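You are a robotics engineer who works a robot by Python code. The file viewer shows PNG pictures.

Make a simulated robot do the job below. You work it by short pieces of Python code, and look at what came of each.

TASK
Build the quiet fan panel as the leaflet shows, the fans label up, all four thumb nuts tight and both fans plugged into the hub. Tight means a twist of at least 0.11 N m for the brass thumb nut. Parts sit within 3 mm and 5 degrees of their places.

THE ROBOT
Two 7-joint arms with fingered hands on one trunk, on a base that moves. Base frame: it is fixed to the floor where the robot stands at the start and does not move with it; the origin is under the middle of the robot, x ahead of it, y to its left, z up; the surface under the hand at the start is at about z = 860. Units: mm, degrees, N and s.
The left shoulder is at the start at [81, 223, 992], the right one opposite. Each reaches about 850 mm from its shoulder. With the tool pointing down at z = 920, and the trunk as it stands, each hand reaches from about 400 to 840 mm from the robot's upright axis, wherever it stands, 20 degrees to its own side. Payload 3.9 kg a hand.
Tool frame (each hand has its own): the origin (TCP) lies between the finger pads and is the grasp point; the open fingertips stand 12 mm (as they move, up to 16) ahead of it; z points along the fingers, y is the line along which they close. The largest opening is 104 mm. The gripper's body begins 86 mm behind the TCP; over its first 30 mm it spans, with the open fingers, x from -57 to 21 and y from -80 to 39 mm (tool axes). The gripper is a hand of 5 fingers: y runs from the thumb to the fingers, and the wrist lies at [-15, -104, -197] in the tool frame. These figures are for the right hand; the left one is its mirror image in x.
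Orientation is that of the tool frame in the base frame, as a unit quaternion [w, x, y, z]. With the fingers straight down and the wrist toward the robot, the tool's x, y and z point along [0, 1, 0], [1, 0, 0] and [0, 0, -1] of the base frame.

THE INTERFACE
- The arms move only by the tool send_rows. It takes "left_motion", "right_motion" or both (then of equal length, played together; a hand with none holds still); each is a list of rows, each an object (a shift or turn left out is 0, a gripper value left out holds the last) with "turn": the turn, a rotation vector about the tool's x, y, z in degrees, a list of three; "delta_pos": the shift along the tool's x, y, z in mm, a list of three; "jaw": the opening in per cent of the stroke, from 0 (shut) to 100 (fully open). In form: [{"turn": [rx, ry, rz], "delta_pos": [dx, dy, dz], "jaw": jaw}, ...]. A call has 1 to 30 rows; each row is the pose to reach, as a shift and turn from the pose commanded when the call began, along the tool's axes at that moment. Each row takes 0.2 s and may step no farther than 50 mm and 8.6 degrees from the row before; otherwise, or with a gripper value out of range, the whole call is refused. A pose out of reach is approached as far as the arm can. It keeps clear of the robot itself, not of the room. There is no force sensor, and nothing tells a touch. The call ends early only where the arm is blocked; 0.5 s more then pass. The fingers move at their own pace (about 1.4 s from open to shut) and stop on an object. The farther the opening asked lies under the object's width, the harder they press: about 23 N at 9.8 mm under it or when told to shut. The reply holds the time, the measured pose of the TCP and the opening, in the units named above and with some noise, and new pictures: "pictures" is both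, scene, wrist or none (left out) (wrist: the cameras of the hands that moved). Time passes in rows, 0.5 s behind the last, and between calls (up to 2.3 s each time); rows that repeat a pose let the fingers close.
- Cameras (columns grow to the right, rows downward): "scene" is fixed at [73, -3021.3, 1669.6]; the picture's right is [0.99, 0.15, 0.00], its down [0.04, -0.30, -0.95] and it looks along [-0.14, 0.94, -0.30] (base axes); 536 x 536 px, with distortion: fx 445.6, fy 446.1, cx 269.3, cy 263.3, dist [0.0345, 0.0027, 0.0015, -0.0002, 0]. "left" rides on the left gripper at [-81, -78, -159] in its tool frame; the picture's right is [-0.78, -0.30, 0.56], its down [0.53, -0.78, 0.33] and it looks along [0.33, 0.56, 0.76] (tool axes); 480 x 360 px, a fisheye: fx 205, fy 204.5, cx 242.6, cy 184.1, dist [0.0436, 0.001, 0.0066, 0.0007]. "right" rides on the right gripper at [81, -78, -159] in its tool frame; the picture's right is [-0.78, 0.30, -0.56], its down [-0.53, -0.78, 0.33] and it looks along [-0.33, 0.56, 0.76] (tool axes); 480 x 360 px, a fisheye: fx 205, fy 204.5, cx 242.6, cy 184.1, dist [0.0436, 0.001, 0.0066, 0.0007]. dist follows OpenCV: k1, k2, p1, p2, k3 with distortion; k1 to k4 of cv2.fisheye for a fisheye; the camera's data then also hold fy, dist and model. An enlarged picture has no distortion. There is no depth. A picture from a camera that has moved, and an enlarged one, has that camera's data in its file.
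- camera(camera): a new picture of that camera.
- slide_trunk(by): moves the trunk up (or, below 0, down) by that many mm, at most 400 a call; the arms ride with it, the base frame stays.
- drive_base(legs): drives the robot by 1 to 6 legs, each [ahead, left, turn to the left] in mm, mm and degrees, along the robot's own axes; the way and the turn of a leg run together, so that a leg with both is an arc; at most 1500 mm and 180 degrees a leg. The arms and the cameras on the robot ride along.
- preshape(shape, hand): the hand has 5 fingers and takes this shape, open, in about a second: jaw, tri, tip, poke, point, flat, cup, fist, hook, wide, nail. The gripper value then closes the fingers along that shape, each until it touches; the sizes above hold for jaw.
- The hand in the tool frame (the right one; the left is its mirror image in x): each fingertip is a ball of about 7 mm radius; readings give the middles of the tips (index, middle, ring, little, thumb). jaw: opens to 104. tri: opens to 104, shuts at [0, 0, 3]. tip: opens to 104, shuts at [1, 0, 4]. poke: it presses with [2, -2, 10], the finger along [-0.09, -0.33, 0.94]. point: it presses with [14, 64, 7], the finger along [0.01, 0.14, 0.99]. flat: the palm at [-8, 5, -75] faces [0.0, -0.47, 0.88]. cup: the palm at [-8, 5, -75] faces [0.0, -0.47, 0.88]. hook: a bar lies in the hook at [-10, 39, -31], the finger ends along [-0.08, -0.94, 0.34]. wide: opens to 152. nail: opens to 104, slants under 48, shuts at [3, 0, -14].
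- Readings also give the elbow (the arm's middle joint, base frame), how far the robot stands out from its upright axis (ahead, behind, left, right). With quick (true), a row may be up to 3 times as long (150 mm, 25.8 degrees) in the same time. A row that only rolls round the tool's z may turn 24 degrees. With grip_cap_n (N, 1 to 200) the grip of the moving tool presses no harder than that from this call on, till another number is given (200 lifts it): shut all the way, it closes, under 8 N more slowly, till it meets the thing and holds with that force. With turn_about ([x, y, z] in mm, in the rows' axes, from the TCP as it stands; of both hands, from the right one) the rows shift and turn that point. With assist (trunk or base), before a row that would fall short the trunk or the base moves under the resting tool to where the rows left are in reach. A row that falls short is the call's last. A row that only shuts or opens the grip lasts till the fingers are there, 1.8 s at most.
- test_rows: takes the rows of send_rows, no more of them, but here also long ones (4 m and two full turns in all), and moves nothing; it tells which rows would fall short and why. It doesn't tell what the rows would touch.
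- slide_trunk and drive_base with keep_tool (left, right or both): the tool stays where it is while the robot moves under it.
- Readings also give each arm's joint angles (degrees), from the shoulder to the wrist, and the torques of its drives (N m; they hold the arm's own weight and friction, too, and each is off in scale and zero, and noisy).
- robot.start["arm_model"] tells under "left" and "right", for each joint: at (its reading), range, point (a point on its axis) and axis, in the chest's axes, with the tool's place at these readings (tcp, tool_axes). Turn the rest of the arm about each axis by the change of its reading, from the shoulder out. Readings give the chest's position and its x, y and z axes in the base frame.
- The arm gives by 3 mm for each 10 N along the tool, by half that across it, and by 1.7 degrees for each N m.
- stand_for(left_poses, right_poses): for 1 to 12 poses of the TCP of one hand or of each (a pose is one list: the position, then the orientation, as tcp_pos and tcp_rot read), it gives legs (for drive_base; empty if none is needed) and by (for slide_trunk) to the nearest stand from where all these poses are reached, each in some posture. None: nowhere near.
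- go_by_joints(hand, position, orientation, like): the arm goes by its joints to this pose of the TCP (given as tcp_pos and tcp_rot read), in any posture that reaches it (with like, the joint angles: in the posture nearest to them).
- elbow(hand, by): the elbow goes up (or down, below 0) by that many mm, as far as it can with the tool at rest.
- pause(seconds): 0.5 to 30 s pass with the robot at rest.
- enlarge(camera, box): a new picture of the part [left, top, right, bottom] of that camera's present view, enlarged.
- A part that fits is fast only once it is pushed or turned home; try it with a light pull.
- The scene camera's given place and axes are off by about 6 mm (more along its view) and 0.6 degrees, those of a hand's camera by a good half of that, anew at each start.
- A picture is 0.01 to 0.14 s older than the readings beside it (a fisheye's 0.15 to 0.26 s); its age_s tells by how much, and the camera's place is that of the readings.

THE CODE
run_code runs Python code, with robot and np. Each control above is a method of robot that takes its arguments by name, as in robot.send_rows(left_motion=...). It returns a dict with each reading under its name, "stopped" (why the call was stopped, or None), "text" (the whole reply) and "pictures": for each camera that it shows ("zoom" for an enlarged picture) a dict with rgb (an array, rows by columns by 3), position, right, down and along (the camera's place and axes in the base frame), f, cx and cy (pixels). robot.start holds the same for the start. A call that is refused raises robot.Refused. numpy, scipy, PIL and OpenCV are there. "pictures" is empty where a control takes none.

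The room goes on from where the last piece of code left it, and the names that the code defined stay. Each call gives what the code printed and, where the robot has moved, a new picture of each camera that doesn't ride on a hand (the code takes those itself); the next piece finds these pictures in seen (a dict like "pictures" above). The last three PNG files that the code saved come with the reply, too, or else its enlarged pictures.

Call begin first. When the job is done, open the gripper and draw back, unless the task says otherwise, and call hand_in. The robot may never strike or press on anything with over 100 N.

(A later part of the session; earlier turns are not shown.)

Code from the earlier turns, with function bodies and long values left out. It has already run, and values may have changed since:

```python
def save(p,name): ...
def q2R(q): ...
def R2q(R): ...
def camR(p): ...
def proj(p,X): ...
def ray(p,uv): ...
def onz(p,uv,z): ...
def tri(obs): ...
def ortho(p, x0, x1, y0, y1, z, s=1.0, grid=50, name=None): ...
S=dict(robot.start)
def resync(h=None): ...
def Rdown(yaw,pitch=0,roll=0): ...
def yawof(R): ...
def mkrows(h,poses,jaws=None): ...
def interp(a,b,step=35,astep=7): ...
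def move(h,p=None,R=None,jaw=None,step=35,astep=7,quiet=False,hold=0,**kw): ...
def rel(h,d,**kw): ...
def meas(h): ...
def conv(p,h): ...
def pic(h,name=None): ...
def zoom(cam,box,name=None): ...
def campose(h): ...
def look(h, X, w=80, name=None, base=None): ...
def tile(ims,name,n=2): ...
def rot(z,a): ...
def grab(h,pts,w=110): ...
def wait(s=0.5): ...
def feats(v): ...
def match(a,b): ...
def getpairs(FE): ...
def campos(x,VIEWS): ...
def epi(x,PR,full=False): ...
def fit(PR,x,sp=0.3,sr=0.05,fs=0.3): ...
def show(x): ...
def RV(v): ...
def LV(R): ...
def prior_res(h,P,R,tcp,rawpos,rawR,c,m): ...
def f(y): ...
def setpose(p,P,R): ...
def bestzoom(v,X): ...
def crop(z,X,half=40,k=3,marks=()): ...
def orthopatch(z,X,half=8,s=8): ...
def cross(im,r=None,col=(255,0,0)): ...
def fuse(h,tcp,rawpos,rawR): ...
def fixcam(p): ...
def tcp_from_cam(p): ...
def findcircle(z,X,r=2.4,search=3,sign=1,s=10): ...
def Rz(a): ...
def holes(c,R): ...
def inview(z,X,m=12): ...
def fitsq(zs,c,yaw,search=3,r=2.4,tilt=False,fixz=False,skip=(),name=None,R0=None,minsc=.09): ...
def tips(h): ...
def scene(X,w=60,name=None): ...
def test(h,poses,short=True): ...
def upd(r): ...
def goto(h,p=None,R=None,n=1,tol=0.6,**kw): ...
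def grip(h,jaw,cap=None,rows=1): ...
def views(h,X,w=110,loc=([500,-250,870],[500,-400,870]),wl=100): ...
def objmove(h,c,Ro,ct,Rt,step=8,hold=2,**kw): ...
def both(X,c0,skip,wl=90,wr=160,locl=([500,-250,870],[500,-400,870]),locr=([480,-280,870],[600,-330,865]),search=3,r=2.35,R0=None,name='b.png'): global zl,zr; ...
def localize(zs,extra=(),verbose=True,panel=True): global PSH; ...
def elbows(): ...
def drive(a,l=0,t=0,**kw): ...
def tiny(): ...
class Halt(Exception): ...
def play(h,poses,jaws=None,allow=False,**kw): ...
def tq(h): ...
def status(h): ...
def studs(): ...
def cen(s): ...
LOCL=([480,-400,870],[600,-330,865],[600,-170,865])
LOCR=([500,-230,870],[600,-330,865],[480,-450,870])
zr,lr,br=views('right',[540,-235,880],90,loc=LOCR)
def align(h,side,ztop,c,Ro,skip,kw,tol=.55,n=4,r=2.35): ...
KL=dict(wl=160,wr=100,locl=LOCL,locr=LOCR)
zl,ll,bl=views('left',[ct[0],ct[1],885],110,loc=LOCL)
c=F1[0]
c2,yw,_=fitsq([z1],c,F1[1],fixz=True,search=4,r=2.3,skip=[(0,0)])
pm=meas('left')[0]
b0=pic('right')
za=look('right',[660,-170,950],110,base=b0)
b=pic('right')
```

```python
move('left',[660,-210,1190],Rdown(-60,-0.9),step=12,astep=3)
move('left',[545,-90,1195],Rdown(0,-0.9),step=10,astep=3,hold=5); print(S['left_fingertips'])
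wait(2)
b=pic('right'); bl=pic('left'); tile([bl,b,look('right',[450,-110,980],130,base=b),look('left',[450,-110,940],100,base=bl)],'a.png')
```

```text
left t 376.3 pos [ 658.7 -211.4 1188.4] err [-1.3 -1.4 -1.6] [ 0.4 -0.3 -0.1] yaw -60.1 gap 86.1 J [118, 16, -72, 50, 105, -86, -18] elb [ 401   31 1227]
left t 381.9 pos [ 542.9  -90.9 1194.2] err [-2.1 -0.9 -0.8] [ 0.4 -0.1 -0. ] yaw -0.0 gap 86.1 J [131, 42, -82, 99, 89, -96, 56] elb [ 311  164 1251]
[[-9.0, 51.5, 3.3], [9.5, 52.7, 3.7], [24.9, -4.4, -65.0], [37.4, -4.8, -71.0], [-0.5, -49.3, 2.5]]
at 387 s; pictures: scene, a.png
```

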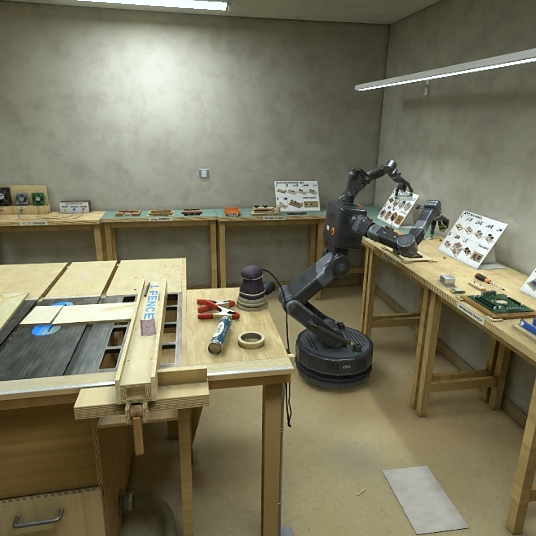

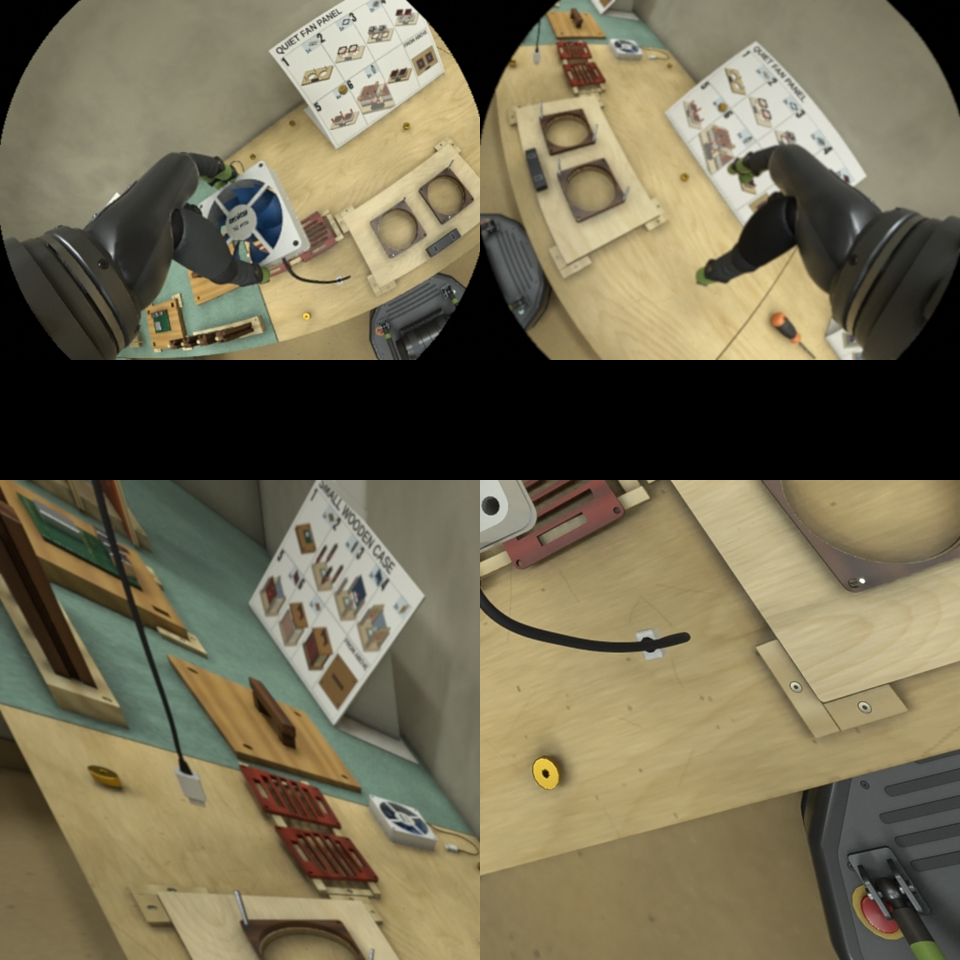

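```python
zr_=look('right',[450,-110,980],130,base=b); zl_=look('left',[450,-110,940],100,base=bl)
print(tri([(zr_,(192,305)),(zl_,(170,165))]))
Rn=Rdown(0,-0.9)
move('left',[510,-55,1140],Rn,step=10)
move('left',[510,-65,1112],Rn,step=5,hold=2)
bl=pic('left'); za=look('right',[430,-90,900],90)
move('left',[510,-150,1065],Rn,step=6,hold=2)
bl=pic('left'); tile([bl,za,look('right',[430,-110,900],90),look('left',[430,-110,880],110,base=bl)],'a.png')
```

```text
(array([ 462.38859803, -109.61045334,  949.78961003]), array([1.18, 1.18]))
left t 391.8 pos [ 510.1  -55.8 1138.9] err [ 0.1 -0.8 -1.1] [ 0.4 -0.1 -0. ] yaw -0.0 gap 86.5 J [129, 53, -83, 114, 88, -94, 60] elb [ 280  211 1216]
left t 393.9 pos [ 507.5  -65.5 1111.5] err [-2.5 -0.5 -0.5] [ 0.4  0.  -0. ] yaw -0.0 gap 85.7 J [127, 53, -84, 117, 86, -92, 63] elb [ 286  209 1207]
left t 399.7 pos [ 509.  -149.6 1061.3] err [-1.   0.4 -3.7] [ 0.4  0.  -0. ] yaw -0.0 gap 85.1 J [121, 40, -87, 120, 79, -90, 79] elb [ 340  159 1217]
at 402 s; pictures: scene, a.png
```

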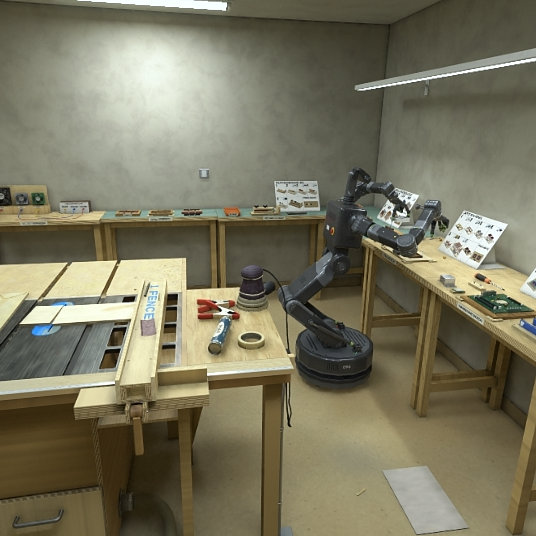

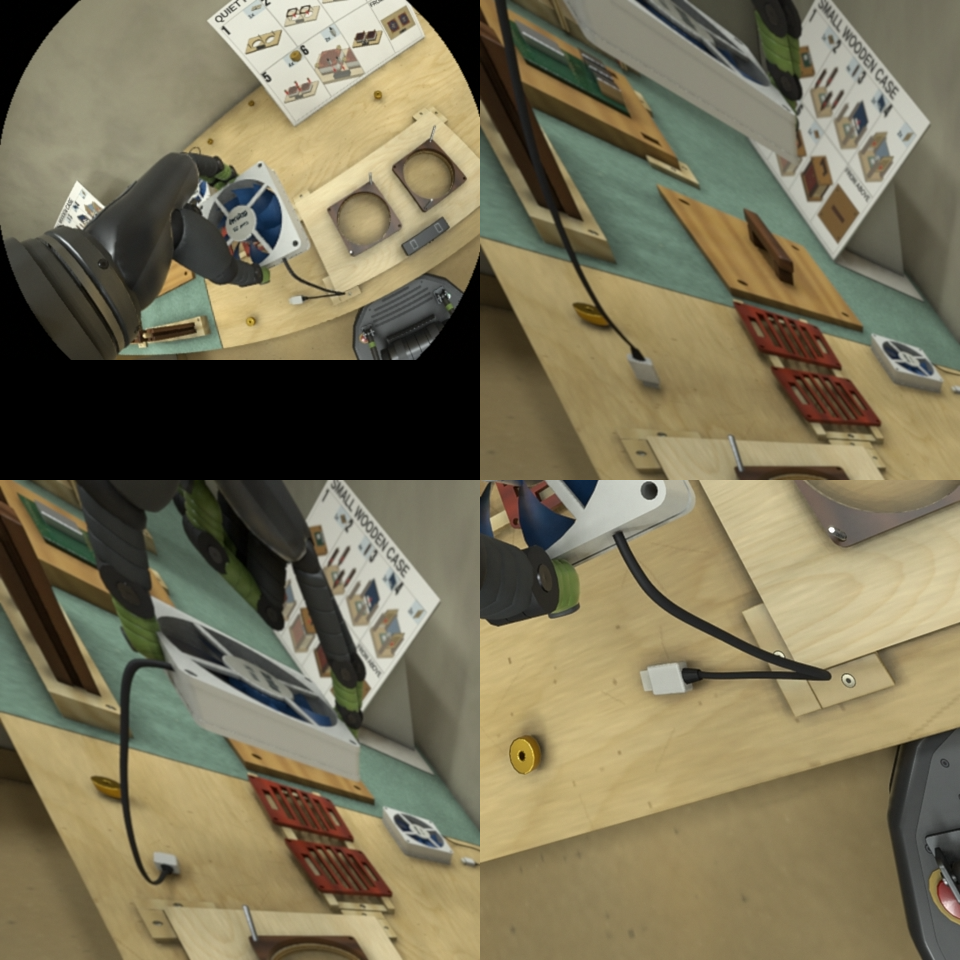

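```python
move('left',[500,-250,1000],Rn,step=6)
ct=cen('L'); goto('left',[ct[0],ct[1],950],Rdown(0.2,-0.9),step=6,n=0)
goto('right',[530,-480,1020],Rdown(25),n=0)
Xg=meas('left')[0]+[0,0,6.6]
c,yw,Ro=both(Xg-[0,0,8],Xg,[(0,3),(1,3)],search=4,r=2.3,**KL)
tile([zl,zr,pic('left')],'a.png',3)
```

```text
left t 408.5 pos [ 500.1 -250.5  997.3] err [ 0.1 -0.5 -2.7] [ 0.4  0.  -0. ] yaw -0.0 gap 85.4 J [118, 22, -93, 118, 72, -89, 96] elb [ 395   67 1211]
left t 411.1 pos [ 497.4 -257.4  950.1] err [-0.1  0.   0.1] [ 0.  -0.3  0. ] yaw 0.2 gap 85.4 J [113, 21, -96, 120, 65, -87, 101] elb [ 406   59 1184]
right t 412.8 pos [ 530.4 -483.  1018. ] err [ 0.4 -3.  -2. ] [-0.1 -0.2 -0. ] yaw 25.0 gap 95.9 J [78, 55, -42, 118, -104, 91, -151] elb [ 302 -747 1046]
loc left inl table 20 panel 8 of 36 shift [-0.3 -0.1  0.3] tcp-reading [-0.2  0.   0.4] panel shift [-0.33  0.56 -0.09]
loc right inl table 19 panel 14 of 49 shift [ 0.2  0.4 -0.1] tcp-reading [ 0.1  0.1 -0.2] panel shift [-0.61  0.74 -0.09]
c [ 497.15 -258.    957.66] yaw -0.16 normal [-0.78  1.27] res [0.18 0.02 0.2  0.17 0.08 0.13]
at 422 s; pictures: scene, b.png, a.png
```

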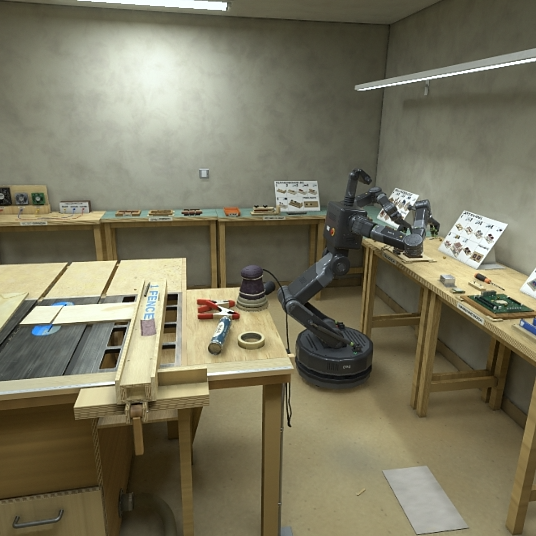

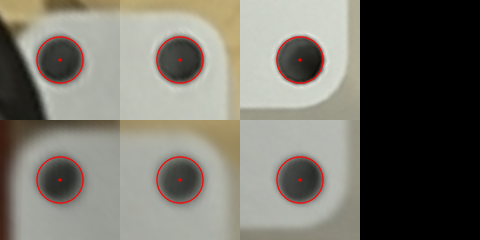

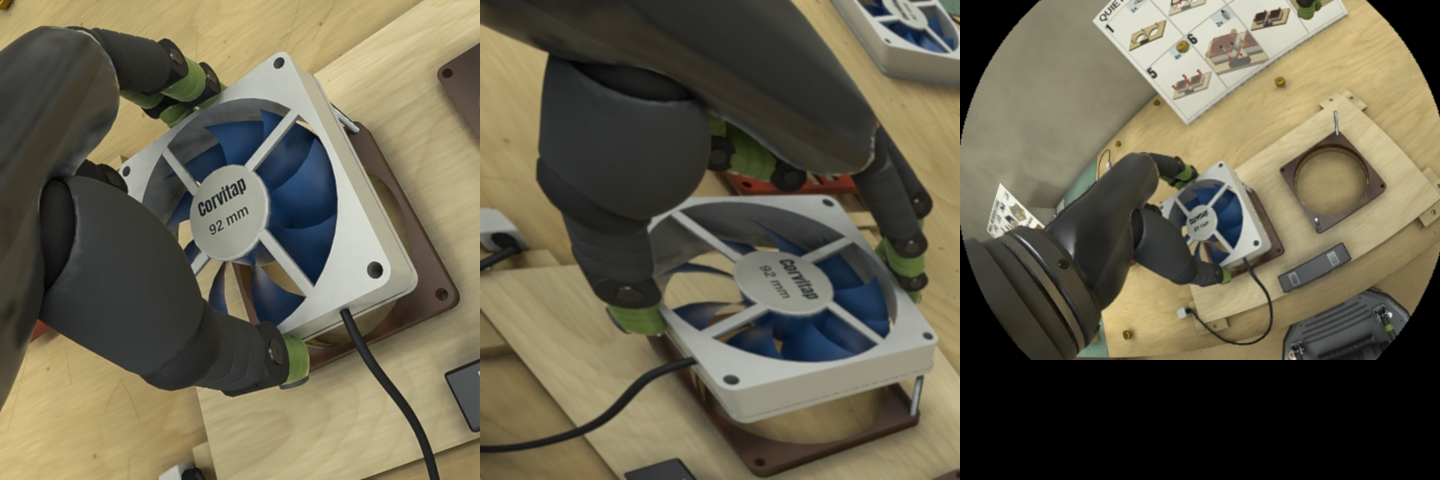

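```python
PSH=np.array([-0.45,0.7,-0.1])
c,Ro=align('left','L',949.3,c,Ro,[(0,3),(1,3)],KL,tol=.5,r=2.3); tile([zl,zr],'a.png')
```

```text
left t 424.9 pos [ 497.8 -254.5  941.5] err [ 0.1  2.2 -0.2] [ 0.1 -0.2  0.1] yaw 0.6 gap 85.2 J [112, 20, -97, 119, 66, -88, 100] elb [ 407   55 1180]
loc left inl table 23 panel 7 of 36 shift [ 0.1 -1.   0.7] tcp-reading [ 0.4 -1.4  1.1] panel shift [-0.48  0.84 -0.06]
loc right inl table 21 panel 15 of 52 shift [ 0.3  0.4 -0.2] tcp-reading [ 0.3  0.  -0.2] panel shift [-0.56  0.74 -0.11]
c [ 498.55 -256.64  949.54] yaw 0.13 normal [ 0.15 -1.14] res [0.05 0.09 0.07 0.04 0.1  0.12]
holes - studs [[1.15, 1.24, 28.07], [0.93, 1.4, 26.21]]
left t 434.0 pos [ 496.8 -256.   942.1] err [0.2 1.6 0.7] [ 0.1 -0.3  0.1] yaw 0.6 gap 85.3 J [112, 20, -97, 120, 65, -88, 101] elb [ 409   56 1182]
loc left inl table 12 panel 8 of 27 shift [ 0.1 -0.6 -0.4] tcp-reading [ 0.4 -1.1 -0.3] panel shift [-0.47  0.85 -0.08]
loc right inl table 23 panel 13 of 53 shift [ 0.2  0.3 -0.2] tcp-reading [ 0.2 -0.  -0.2] panel shift [-0.68  0.73 -0.07]
c [ 498.04 -257.13  947.16] yaw 0.40 normal [-0.8 -0.2] res [0.3  0.28 0.28 0.3  0.51 0.17]
holes - studs [[0.86, 0.1, 24.32], [1.03, 0.67, 25.19]]
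left t 443.0 pos [ 495.9 -254.7  943.9] err [-0.1  3.2  0.4] [-0.  -0.4 -0.1] yaw 0.2 gap 85.5 J [112, 21, -96, 120, 65, -87, 100] elb [ 410   62 1182]
loc left inl table 21 panel 10 of 39 shift [-0.2 -1.1 -0.2] tcp-reading [ 0.  -1.8 -0.3] panel shift [-0.4   0.82 -0.13]
loc right inl table 20 panel 14 of 53 shift [ 0.2  0.3 -0.2] tcp-reading [ 0.2 -0.1 -0.2] panel shift [-0.54  0.74 -0.12]
c [ 496.91 -256.42  949.1 ] yaw -0.45 normal [-0.01  0.06] res [0.36 0.34 0.18 0.19 0.57 0.28]
holes - studs [[-0.0, 1.3, 26.66], [-1.05, 0.66, 26.74]]
left t 452.2 pos [ 496.3 -257.7  944.2] err [-0.2  1.3  0.5] [ 0.  -0.4 -0. ] yaw 1.0 gap 84.6 J [112, 20, -96, 120, 66, -88, 101] elb [ 407   57 1184]
loc left inl table 19 panel 7 of 33 shift [-0.3 -0.2 -0. ] tcp-reading [-0.3 -0.  -0.1] panel shift [-0.43  0.58 -0.08]
loc right inl table 19 panel 15 of 53 shift [ 0.2  0.3 -0.2] tcp-reading [ 0.2  0.  -0.2] panel shift [-0.58  0.7  -0.1 ]
c [ 496.51 -258.06  951.07] yaw 0.64 normal [0.62 0.53] res [0.09 0.01 0.05 0.07 0.02 0.04]
holes - studs [[-1.5, -1.37, 28.74], [-0.98, -0.44, 28.6]]
at 459 s; pictures: scene, a.png
```

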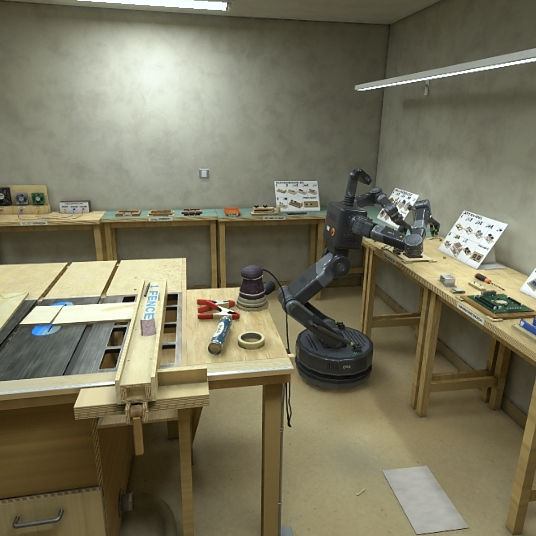

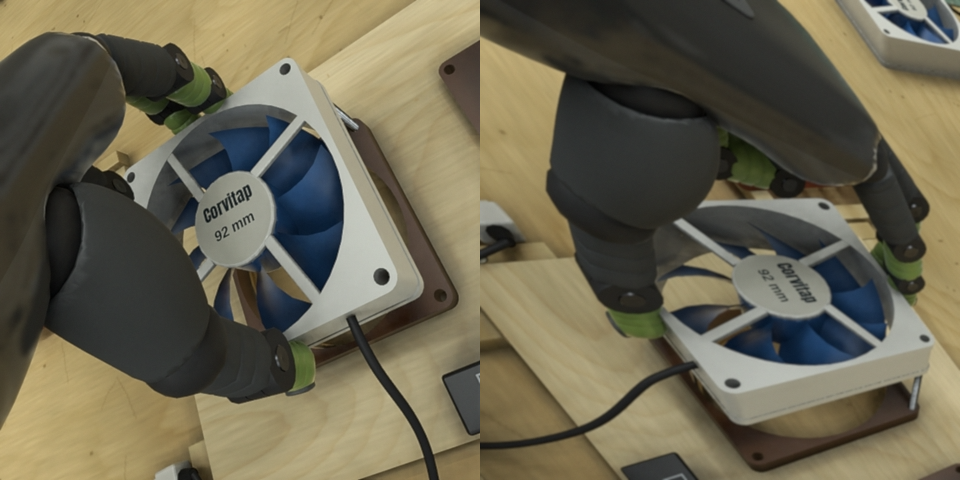

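```python
b=pic('right'); bl=pic('left'); H=holes(c,Ro)
for k in range(6):
    z=look('right',c,100,base=b); z2=look('left',c,160,base=bl); setpose(z,zr['position'],camR(zr)); raw=z2['rawpos']; setpose(z2,zl['position'],camR(zl))
    print(np.round(np.concatenate([findcircle(z,H[i],2.3,2)[0][:2]-H[i][:2] for i in (0,1,2)]),1),np.round(np.concatenate([findcircle(z2,H[i],2.3,2)[0][:2]-H[i][:2] for i in (0,1,2)]),1),np.round(raw,1))
    wait(0.5); print('   ',meas('left')[0],meas('right')[0],S['time_s'])
tiny()
```

```text
[-0.3 -0.2 -0.1 -0.2 -0.2 -0.3] [-0.2 -0.3 -0.1 -0.2  0.  -0.3] [ 419.4 -339.3 1102.1]
    [ 496.2 -257.8  944.2] [ 530.4 -483.  1018.1] 463.8
[-0.3 -0.2 -0.1 -0.2 -0.1 -0.3] [-0.2 -0.3 -0.1 -0.2  0.  -0.3] [ 419.4 -339.3 1102.1]
    [ 496.2 -257.8  944.2] [ 530.4 -483.  1018.1] 465.8
[-0.2 -0.2 -0.1 -0.2 -0.1 -0.3] [-0.2 -0.3 -0.1 -0.2  0.  -0.3] [ 419.4 -339.3 1102.1]
    [ 496.2 -257.8  944.2] [ 530.4 -483.  1018.1] 467.7
[-0.2 -0.1 -0.1 -0.2 -0.1 -0.3] [-0.2 -0.3 -0.1 -0.2  0.  -0.3] [ 419.4 -339.3 1102.1]
    [ 496.2 -257.8  944.2] [ 530.4 -483.  1018.1] 469.7
[ 0.1  0.  -0.4 -0.2 -0.4  0.2] [ 0.1 -0.2 -0.4 -0.2 -0.3  0.3] [ 419.4 -339.3 1102.1]
    [ 496.2 -257.8  944.2] [ 530.4 -483.  1018.1] 471.8
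[-0.7  0.2  0.2  0.3  0.2 -0.4] [-0.1 -0.1 -0.3  0.1 -0.1  0.2] [ 419.4 -339.3 1102.1]
    [ 496.2 -257.8  944.2] [ 530.4 -483.  1018.1] 473.8
at 474 s; pictures: scene, t.png
```

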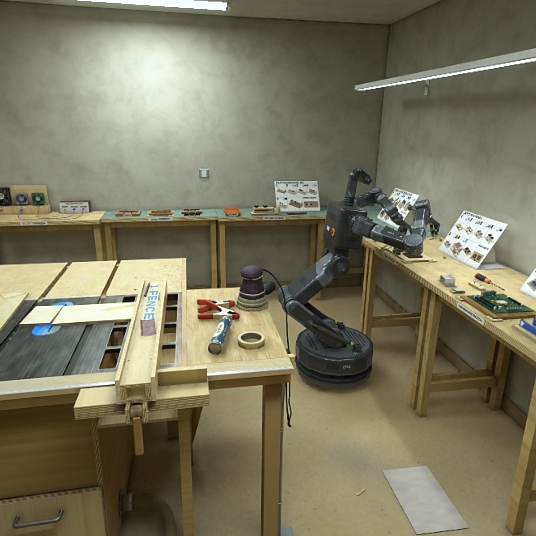

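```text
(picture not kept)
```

```python
def both(X,c0,skip,wl=90,wr=160,locl=None,locr=None,search=3,r=2.35,R0=None,name='b.png'):
    global zl,zr
    bl=pic('left'); br=pic('right')
    ll=[look('left',P,100,base=bl) for P in locl]; lr=[look('right',P,100,base=br) for P in locr]
    zl=look('left',X,wl,base=bl); zr=look('right',X,wr,base=br)
    localize([zl]+ll,[bl],verbose=False); localize([zr]+lr,[br],verbose=False)
    print('psh',np.round(zl['psh'],2),np.round(zr['psh'],2))
    return fitsq([zl,zr],c0,0.3,search=search,tilt=True,skip=skip,name=name,r=r,R0=R0)
def report(side,c,Ro):
    st=studs(); H=holes(c,Ro); nrm=Ro[:,2]
    d=np.array([H[3]-st[side+'A'],H[1]-st[side+'B']]); d[:,:2]-=np.outer(d[:,2],nrm[:2]); print('holes - studs',np.round(d,2).tolist()); return d
SK=[(0,3),(1,3)]
c,yw,Ro=both(c-[0,0,8],c,SK,name=None,r=2.3,**KL); report('L',c,Ro)
ct=cen('L'); RP=Rz(0.28+PSH[2])
objmove('left',c,Ro,[ct[0],ct[1],948.5],RP,hold=1)
rel('left',[0,0,-3.5],step=.7,hold=1)
c,yw,Ro=both(c-[0,0,12],[ct[0],ct[1],946],SK,name=None,r=2.3,**KL); report('L',c,Ro)
tile([zl,zr],'a.png')
```

```text
psh [-0.45  0.62 -0.09] [-0.61  0.73 -0.09]
c [ 496.42 -258.25  950.88] yaw 0.69 normal [0.66 0.43] res [0.02 0.04 0.05 0.   0.04 0.05]
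holes - studs [[-1.64, -1.54, 28.65], [-1.06, -0.55, 28.31]]
left t 483.5 pos [ 495.2 -256.8  941.4] err [-2.4  1.3  0.1] [ 0.1 -0.2 -0.1] yaw 0.4 gap 85.6 J [113, 20, -98, 120, 65, -86, 101] elb [ 404   55 1187]
left t 485.1 pos [ 497.5 -256.8  938.3] err [-0.1  1.3  0.5] [ 0.1 -0.2 -0.1] yaw 0.4 gap 85.6 J [112, 20, -98, 119, 65, -86, 101] elb [ 405   54 1186]
psh [-0.44  0.62 -0.1 ] [-0.49  0.73 -0.12]
c [ 498.12 -257.14  945.3 ] yaw 0.24 normal [0.09 0.59] res [0.12 0.12 0.08 0.14 0.12 0.06]
holes - studs [[0.67, -0.11, 22.54], [0.61, 0.22, 23.25]]
at 491 s; pictures: scene, a.png
```

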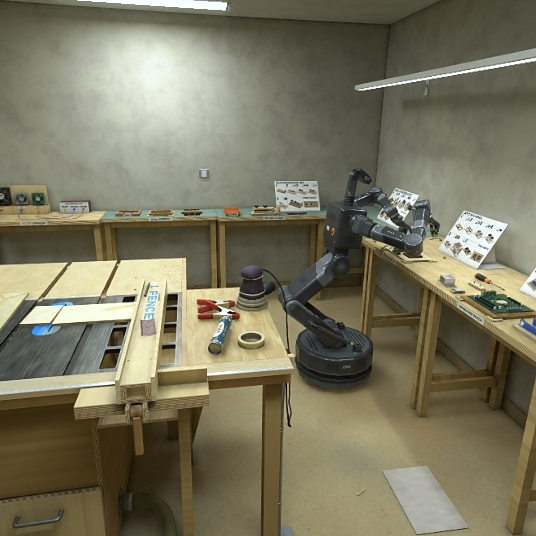

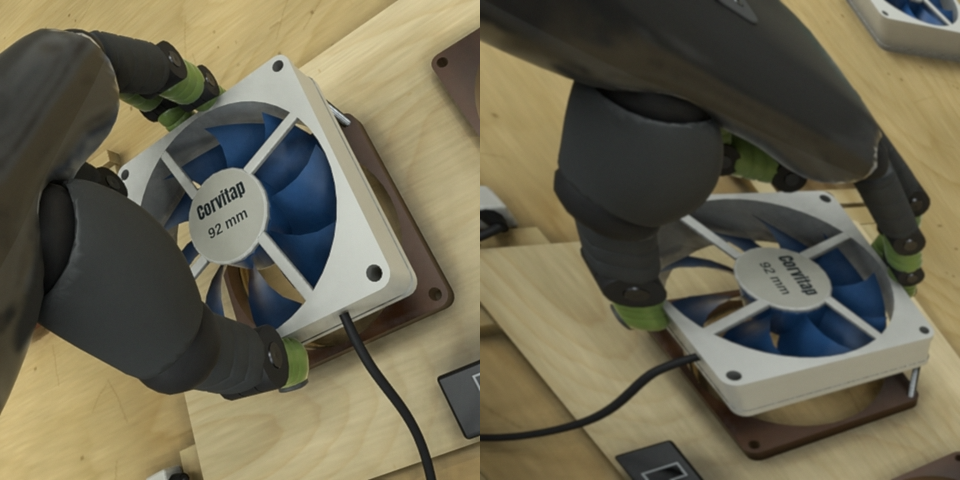

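```python
rel('left',[-0.3,0,-12],step=1.5,hold=1)
c,yw,Ro=both(c-[0,0,20],[ct[0],ct[1],933.5],SK,name=None,r=2.3,**KL); report('L',c,Ro)
tile([zl,zr],'a.png')
```

```text
left t 494.6 pos [ 496.9 -256.7  927.5] err [-0.4  1.4  1.7] [ 0.1 -0.2 -0.1] yaw 0.4 gap 85.6 J [111, 20, -99, 120, 63, -86, 102] elb [ 410   54 1178]
psh [-0.45  0.79 -0.11] [-0.53  0.59 -0.1 ]
c [ 497.28 -258.32  933.03] yaw 0.22 normal [ 0.02 -0.07] res [0.17 0.09 0.14 0.15 0.14 0.13]
holes - studs [[-0.12, -1.03, 10.7], [-0.21, -0.72, 10.57]]
at 500 s; pictures: scene, a.png
```

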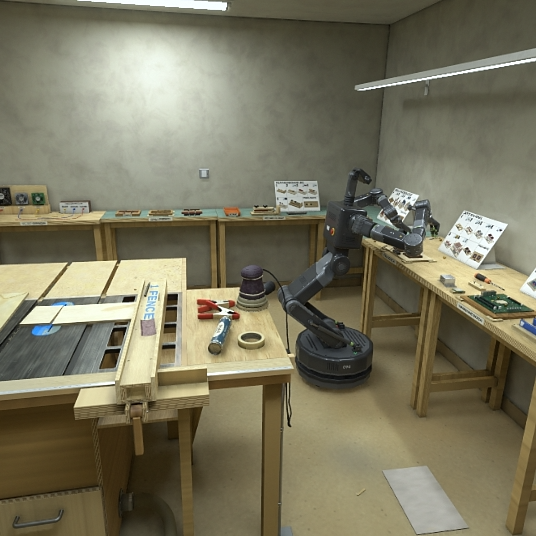

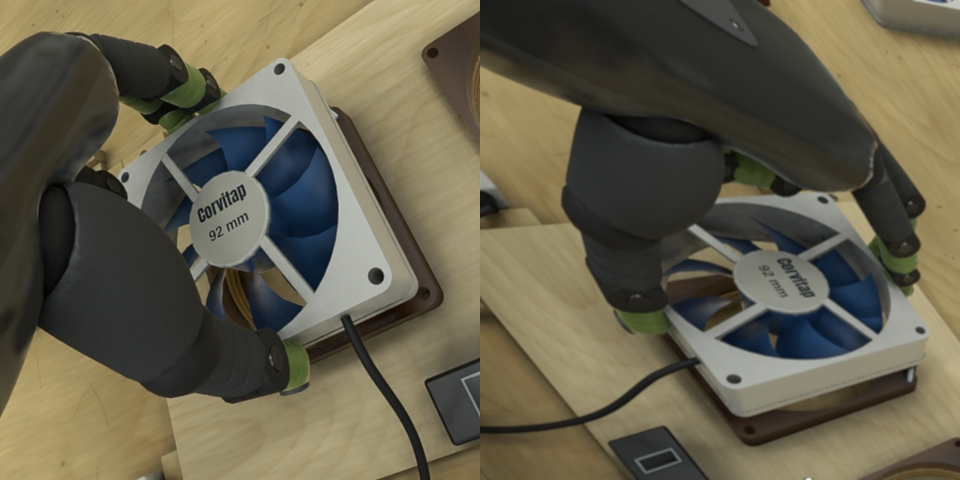

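```python
rel('left',[0,0.3,-25.5],step=2.5,hold=2)
grip('left',100); rel('left',[0,0,65],step=12)
goto('left',[540,-140,1010],Rdown(-20),n=0)
c,yw,Ro=both([ct[0],ct[1],900],[ct[0],ct[1],907.4],[(0,1),(0,3),(1,1),(1,3)],name=None,r=2.3,wl=110,wr=100,locl=LOCL,locr=LOCR)
tile([zl,zr,pic('left'),look('left',[410,-180,870],110)],'a.png')
```

```text
left t 504.8 pos [ 496.6 -258.2  901.1] err [-0.7 -0.4  0.8] [ 0.2 -0.3 -0.1] yaw 0.4 gap 85.2 J [108, 19, -102, 120, 59, -85, 104] elb [ 416   56 1166]
left t 506.8 pos [ 496.5 -257.9  901.2] err [-0.8 -0.1  0.9] [ 0.  -0.1 -0.1] yaw 0.4 gap 102.2 J [108, 19, -102, 120, 59, -85, 104] elb [ 416   56 1166]
left t 508.7 pos [ 497.2 -257.3  967.1] err [-0.1  0.5  1.8] [ 0.  -0.1 -0.1] yaw 0.4 gap 102.2 J [114, 21, -94, 119, 68, -89, 99] elb [ 404   60 1194]
left t 510.5 pos [ 536.7 -138.8 1009.2] err [-3.3  1.2 -0.8] [-0.  -0.3 -0.1] yaw -20.1 gap 102.2 J [115, 48, -92, 118, 77, -71, 54] elb [ 324  189 1176]
psh [-0.47  0.67 -0.08] [-0.31 -0.52 -0.13]
c [ 497.39 -258.2   906.66] yaw 0.16 normal [-0.17 -0.17] res [0.54 0.4  0.28 0.1 ]
at 519 s; pictures: scene, a.png
```

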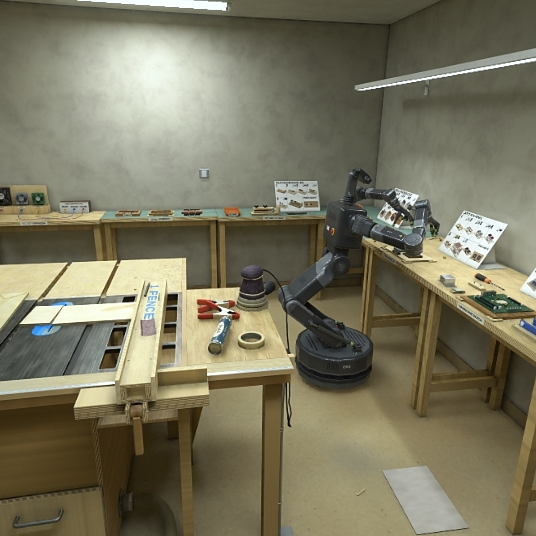

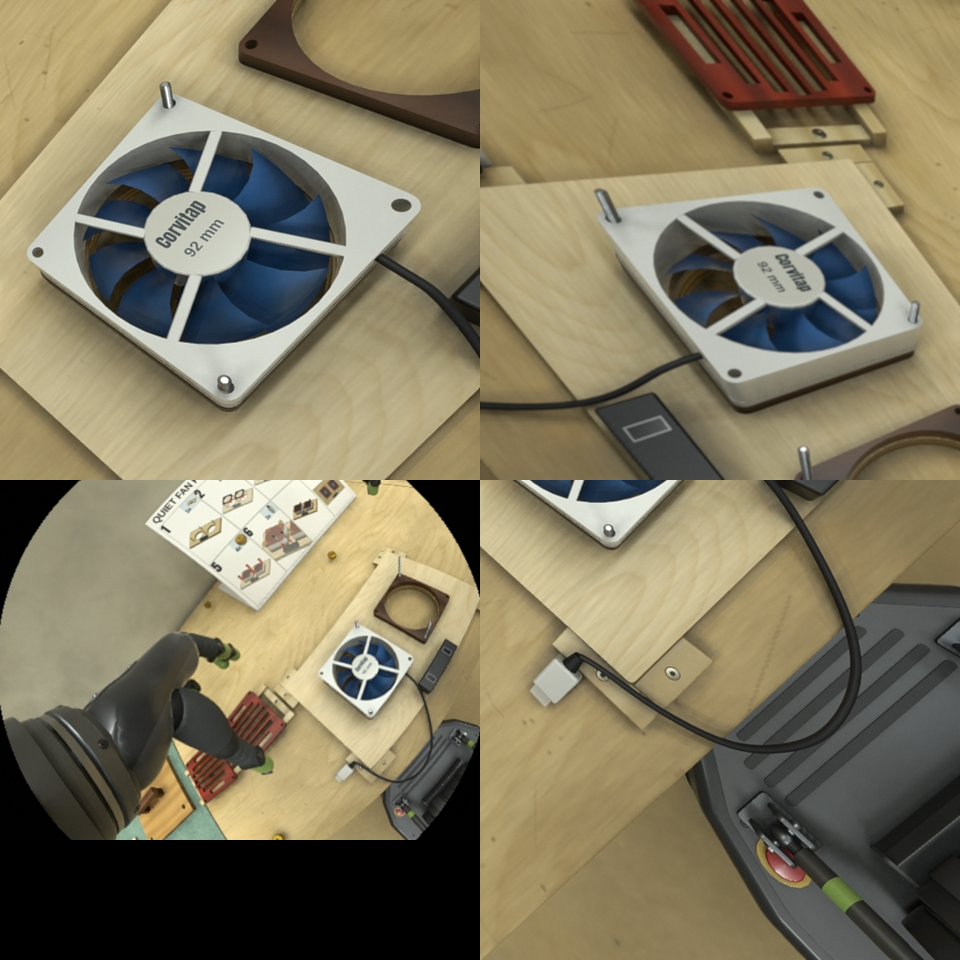

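```python
PSH=np.array([-0.45,0.65,-0.1])
goto('right',[470,-600,1080],Rdown(0),n=0)
goto('left',[600,0,1060],Rdown(10),n=0)
drive(50,30)
c=np.array([757,58,885.5])
test('left',[([720,50,1040],Rdown(50)),([c[0],c[1],980],Rdown(90)),([c[0],c[1],875],Rdown(90)),([c[0],c[1],980],Rdown(90)),([740,30,1180],Rdown(70)),([680,-100,1190],Rdown(0)),([620,-300,1190],Rdown(-80))])
tile([scene([250,-250,700],200)],'a.png',1)
```

```text
right t 522.8 pos [ 469.4 -600.4 1082.8] err [-0.6 -0.4  2.8] [0.  0.2 0.3] yaw 0.3 gap 95.9 J [82, 72, -34, 122, -97, 102, -138] elb [ 217 -799 1091]
left t 525.4 pos [ 603.    -1.1 1058.5] err [ 3.  -1.1 -1.5] [ 0.1  0.1 -0. ] yaw 10.0 gap 102.2 J [121, 53, -94, 103, 76, -83, 59] elb [ 298  211 1183]
elbows [ 348.  243. 1186.] [ 269. -768. 1090.] base [ 118.3 -235.6] -0.1 chest [ 119. -234. 1101.] [-218.0, 173.0]
every row is in reach
at 530 s; pictures: scene, a.png
```

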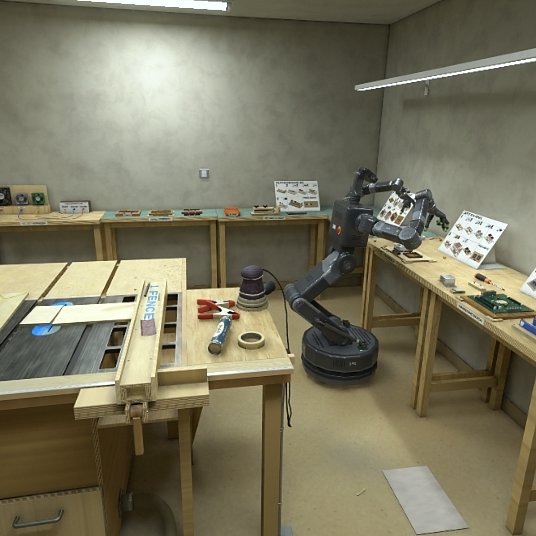

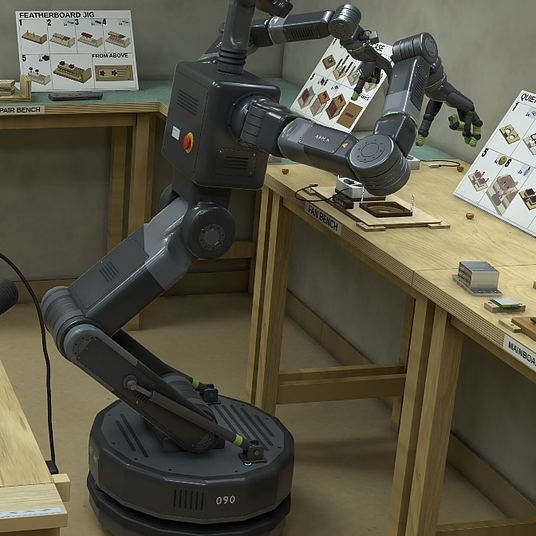

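```python
goto('left',[720,50,1040],Rdown(50),n=0)
goto('left',[757,58,980],Rdown(90,-0.9),n=0)
b=pic('left'); z1=look('left',c,120,base=b); c2,yw,_=fitsq([z1],[758,60,885.5],0,fixz=True,search=5,r=2.3,name='b.png'); print(tips('left')[[0,1,4]])
tile([b,z1,scene([757,100,920],50)],'a.png',3)
```

```text
left t 534.4 pos [ 721.1   49.3 1040.5] err [ 1.1 -0.7  0.5] [-0.1 -0.2  0.1] yaw 50.1 gap 102.2 J [118, 37, -100, 81, 69, -97, 89] elb [ 408  173 1200]
left t 536.6 pos [756.7  59.1 978.4] err [-0.3  1.1 -1.6] [-0.1  0.2 -0.3] yaw 89.7 gap 102.2 J [108, 19, -101, 49, 68, -108, 112] elb [ 467   80 1162]
c [761.67  57.44 885.5 ] yaw 0.34 normal [0. 0.] res [0.]
[[764.5 116.7 976.1]
 [747.9 118.8 975.4]
 [756.   -0.7 975.7]]
at 540 s; pictures: scene, b.png, a.png
```

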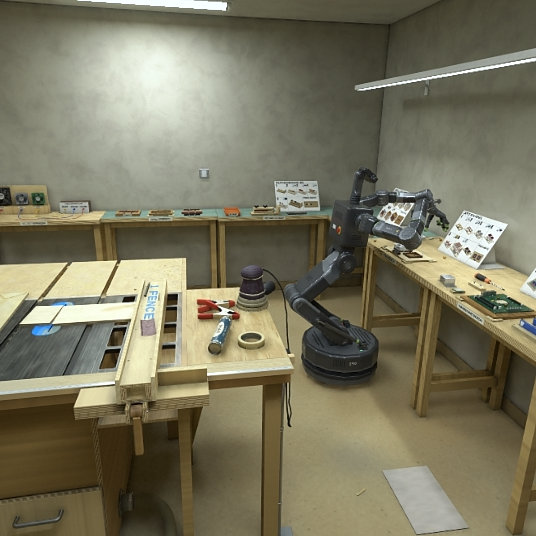

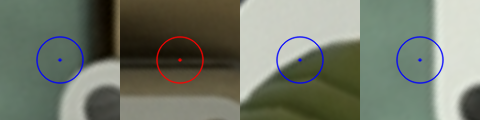

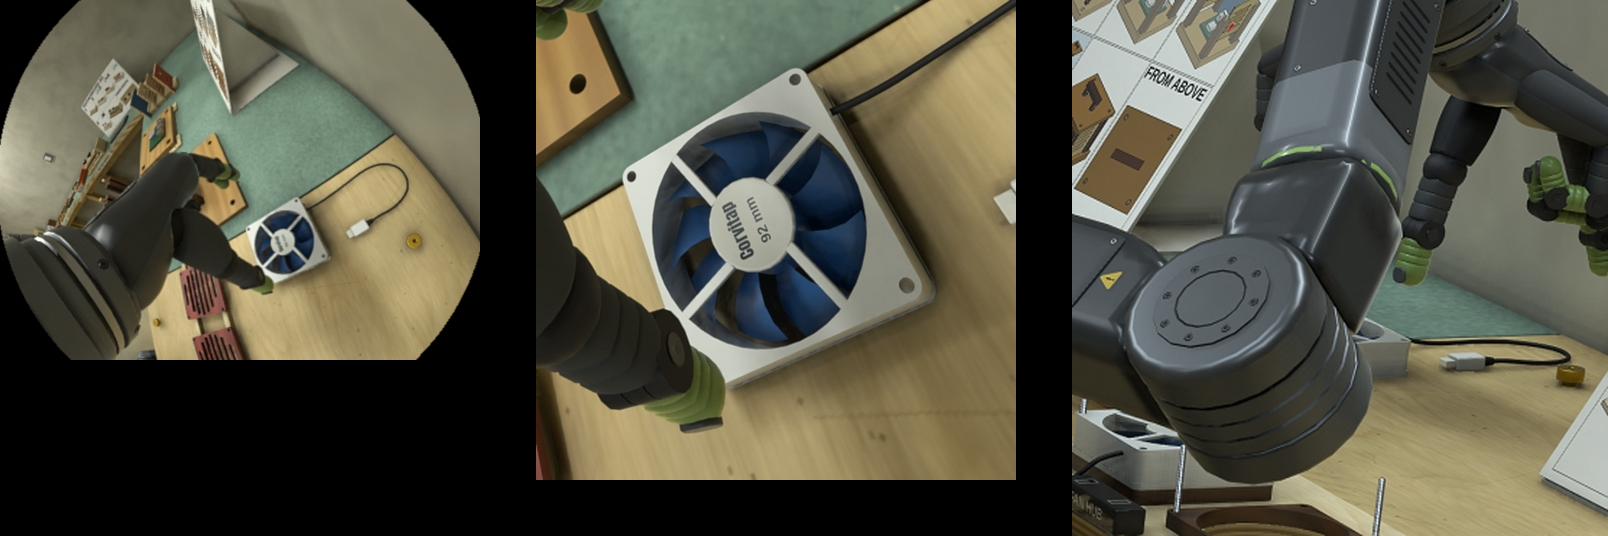

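```python
P=[onz(z1,u,885.5) for u in ((259,78),(371,285),(95,177))]; print(np.round(P,1))
c2,yw,_=fitsq([z1],(P[1]+P[2])/2,0,fixz=True,search=3,r=2.3,skip=[(0,2)]); F2=(c2.copy(),yw)
gy=yw+90; Rg=Rdown(gy,-0.9)
goto('left',[c2[0],c2[1],915],Rg,n=0,step=15)
z1=look('left',c2,150); c2,yw,_=fitsq([z1],c2,yw,fixz=True,search=4,r=2.3,skip=[(0,2)]); print(tips('left')[[0,1,4]])
tile([z1],'a.png',1)
```

```text
[[795.1  95.5 885.5]
 [795.   12.8 885.5]
 [712.2  94.8 885.5]]
c [753.57  54.03 885.5 ] yaw 0.03 normal [0. 0.] res [0.02 0.09 0.1 ]
left t 543.1 pos [753.3  53.8 916.6] err [-0.3 -0.2  1.6] [0.2 0.1 0.2] yaw 90.2 gap 102.2 J [104, 20, -104, 53, 69, -104, 118] elb [ 471   89 1135]
c [752.47  53.37 885.5 ] yaw -0.01 normal [0. 0.] res [0.05 0.09 0.14]
[[760.6 111.5 914.6]
 [744.  113.4 913.8]
 [753.1  -6.  913.7]]
at 544 s; pictures: scene, a.png
```

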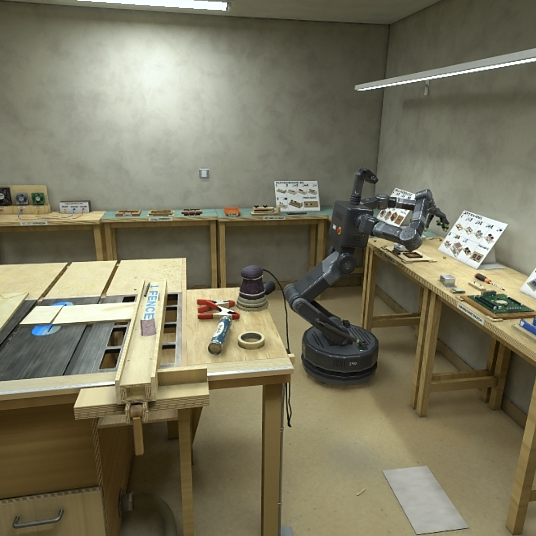

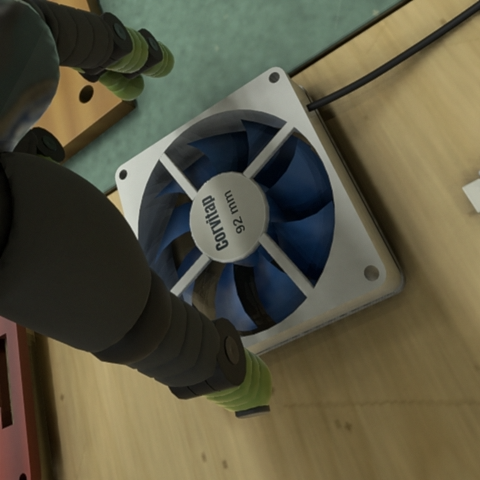

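```python
pm=meas('left')[0]; rel('left',np.array([c2[0],c2[1]+.3,895])-pm,step=8,hold=1)
pm=meas('left')[0]; rel('left',np.array([c2[0],c2[1]+.3,877])-pm,step=5,hold=2); print(tips('left')[[0,1,4]])
grip('left',0,18,rows=3); print(S['left_fingertips'],tips('left')[[0,1,4]]); FZ=885.5-meas('left')[0][2]
rel('left',[0,0,25],step=6,hold=1); print(S['left_fingertips'])
za=look('left',c2+[0,0,20],170)
move('left',[755,58,1040],step=12,hold=2)
tile([za,pic('left')],'a.png')
```

```text
left t 547.5 pos [752.6  54.  894.2] err [-0.1  0.1  0.8] [0.2 0.1 0.2] yaw 90.2 gap 102.2 J [102, 20, -104, 54, 68, -103, 119] elb [ 470   88 1125]
left t 549.1 pos [752.6  51.4 876.2] err [-0.  -2.2  0. ] [0.2 0.1 0.2] yaw 90.2 gap 102.2 J [100, 20, -104, 53, 68, -102, 120] elb [ 471   88 1112]
[[759.9 109.1 874.2]
 [743.3 111.  873.4]
 [752.4  -8.4 873.3]]
left t 550.8 pos [752.7  51.5 876.4] err [ 0.1 -2.1  0.2] [0.2 0.1 0.2] yaw 90.2 gap 89.0 J [100, 20, -104, 53, 68, -102, 120] elb [ 471   88 1112]
[[-9.1, 51.4, 4.1], [8.3, 50.6, 4.5], [24.6, -7.4, -59.7], [35.1, -8.2, -66.1], [-0.5, -51.1, 2.0]] [[761.6 103.  873.2]
 [744.2 102.1 872.8]
 [753.4   0.4 873.5]]
left t 552.6 pos [751.1  52.5 899.8] err [-1.5 -1.1 -1.4] [0.2 0.1 0.2] yaw 90.2 gap 88.4 J [102, 20, -104, 54, 69, -103, 119] elb [ 467   91 1128]
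[[-9.1, 51.4, 4.1], [8.3, 50.6, 4.5], [25.4, -5.2, -64.9], [37.6, -5.6, -71.2], [-0.5, -51.1, 2.0]]
left t 556.8 pos [ 755.    58.4 1042.1] err [0.  0.4 2.1] [0.2 0.1 0.2] yaw 90.2 gap 88.5 J [113, 17, -100, 44, 69, -112, 106] elb [ 467   68 1194]
at 558 s; pictures: scene, a.png
```

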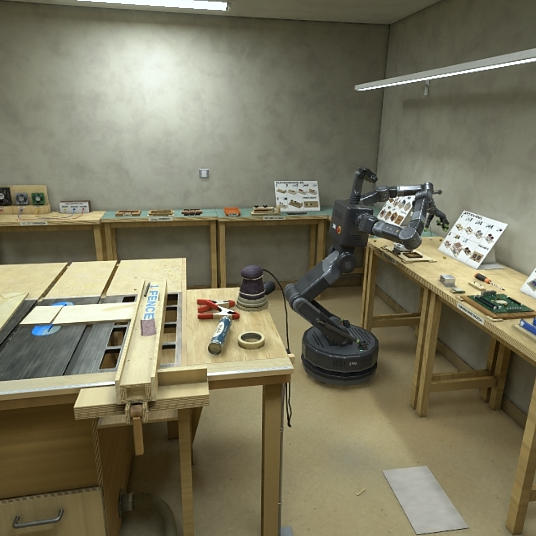

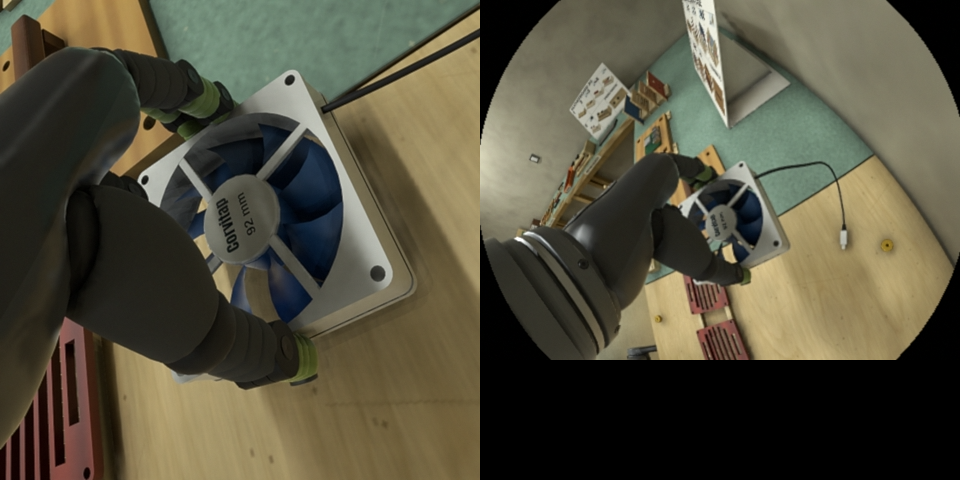

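```python
move('left',[745,50,1060],Rdown(70,-.9),step=10,astep=3)
r=upd(robot.slide_trunk(by=90)); resync(); elbows(); status('left'); status('right')
move('left',[720,20,1200],Rdown(40,-.9),step=10,astep=3)
move('left',[650,-80,1210],Rdown(-20,-.9),step=10,astep=3,hold=2)
tile([pic('left'),scene([650,-80,1050],80)],'a.png')
```

```text
left t 561.3 pos [ 745.6   51.5 1060.5] err [0.6 1.5 0.5] [0.3 0.  0.4] yaw 70.4 gap 88.2 J [119, 25, -102, 62, 71, -105, 97] elb [ 440  113 1212]
elbows [ 445.   89. 1237.] [ 263. -758. 1173.] base [ 118.3 -235.6] -0.1 chest [  96. -235. 1193.] [-308.0, 83.0]
left t 563.4 pos [ 745.8   48.7 1151.1] err [0. 0. 0.] [0. 0. 0.] yaw 70.5 gap 88.2 J [97, 20, -68, 53, 38, -115, 85] elb [ 445   89 1237]
right t 563.4 pos [ 522.3 -568.8 1171.1] err [0. 0. 0.] [0. 0. 0.] yaw 0.6 gap 95.9 J [76, 68, -33, 118, -101, 103, -140] elb [ 263 -758 1173]
left t 566.4 pos [ 717.3   21.7 1199.4] err [-2.7  1.7 -0.6] [-0.   0.1 -0.4] yaw 39.6 gap 87.5 J [99, 28, -63, 72, 46, -110, 65] elb [ 428  132 1243]
left t 571.6 pos [ 649.8  -78.2 1209.4] err [-0.2  1.8 -0.6] [ 0.1  0.2 -0.1] yaw -20.1 gap 88.2 J [94, 34, -52, 90, 71, -96, 29] elb [ 415  163 1216]
at 574 s; pictures: scene, a.png
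```

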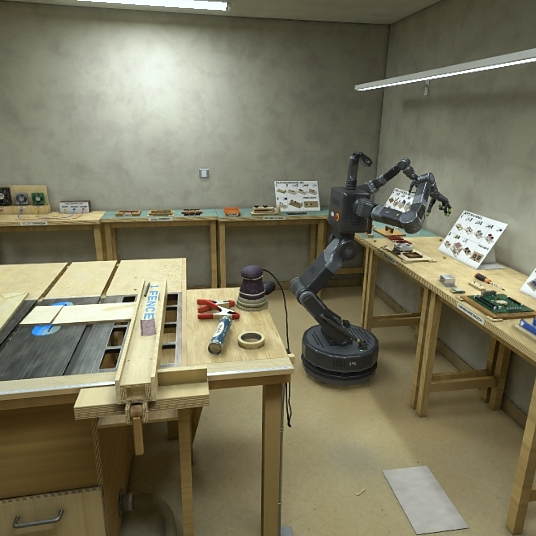

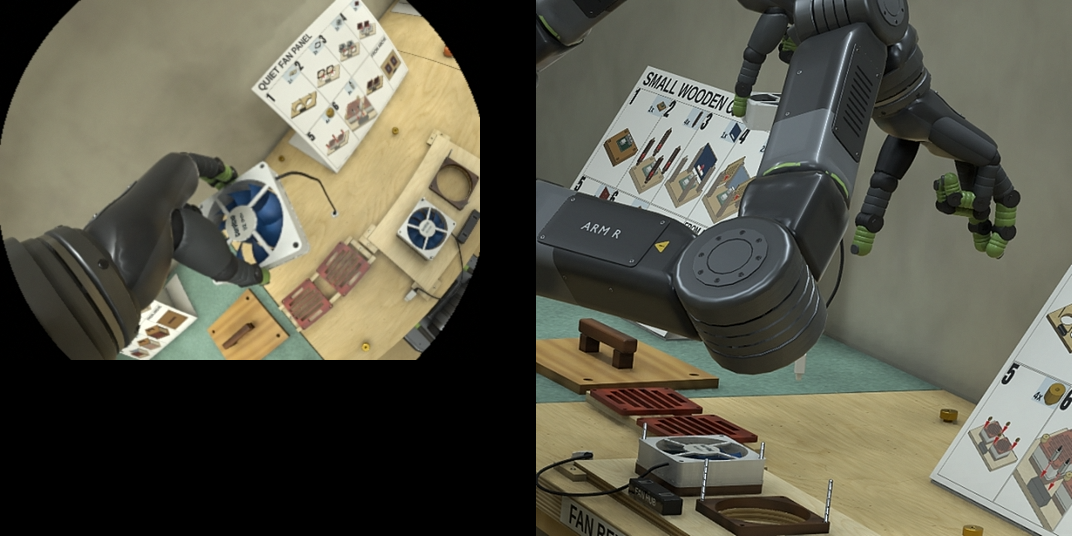

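```python
move('left',[605,-180,1215],Rdown(-90,-.9),step=10,astep=3)
goto('right',[540,-640,1170],Rdown(0),n=0)
drive(-80,-200)
status('left'); status('right')
test('left',[([505,-600,1200],Rdown(-90)),([505,-610,1110],Rdown(-90)),([498,-391,960],Rdown(-90)),([498,-391,898],Rdown(-90))])
tile([pic('left'),pic('right')],'a.png')
```

```text
left t 580.9 pos [ 603.8 -179.4 1215.2] err [-1.2  0.6  0.2] [ 0.1  0.1 -0.1] yaw -90.1 gap 88.1 J [93, 19, -46, 71, 100, -101, -31] elb [ 448   86 1210]
right t 582.4 pos [ 537.4 -636.8 1172.1] err [-2.6  3.2  2.1] [ 0.1 -0.1 -0. ] yaw -0.0 gap 95.9 J [74, 75, -33, 109, -100, 97, -152] elb [ 230 -768 1176]
elbows [ 368. -116. 1212.] [ 146. -967. 1178.] base [  37.5 -432.1] -0.5 chest [  18. -433. 1190.] [-304.0, 88.0]
left t 586.0 pos [ 523.2 -380.7 1217.2] err [0. 0. 0.] [0. 0. 0.] yaw -90.8 gap 88.5 J [93, 19, -46, 71, 100, -101, -31] elb [ 368 -116 1212]
right t 586.0 pos [ 455.3 -839.5 1171.5] err [0. 0. 0.] [0. 0. 0.] yaw -0.4 gap 95.9 J [74, 75, -33, 109, -100, 97, -152] elb [ 146 -967 1178]
every row is in reach
at 588 s; pictures: scene, a.png
```

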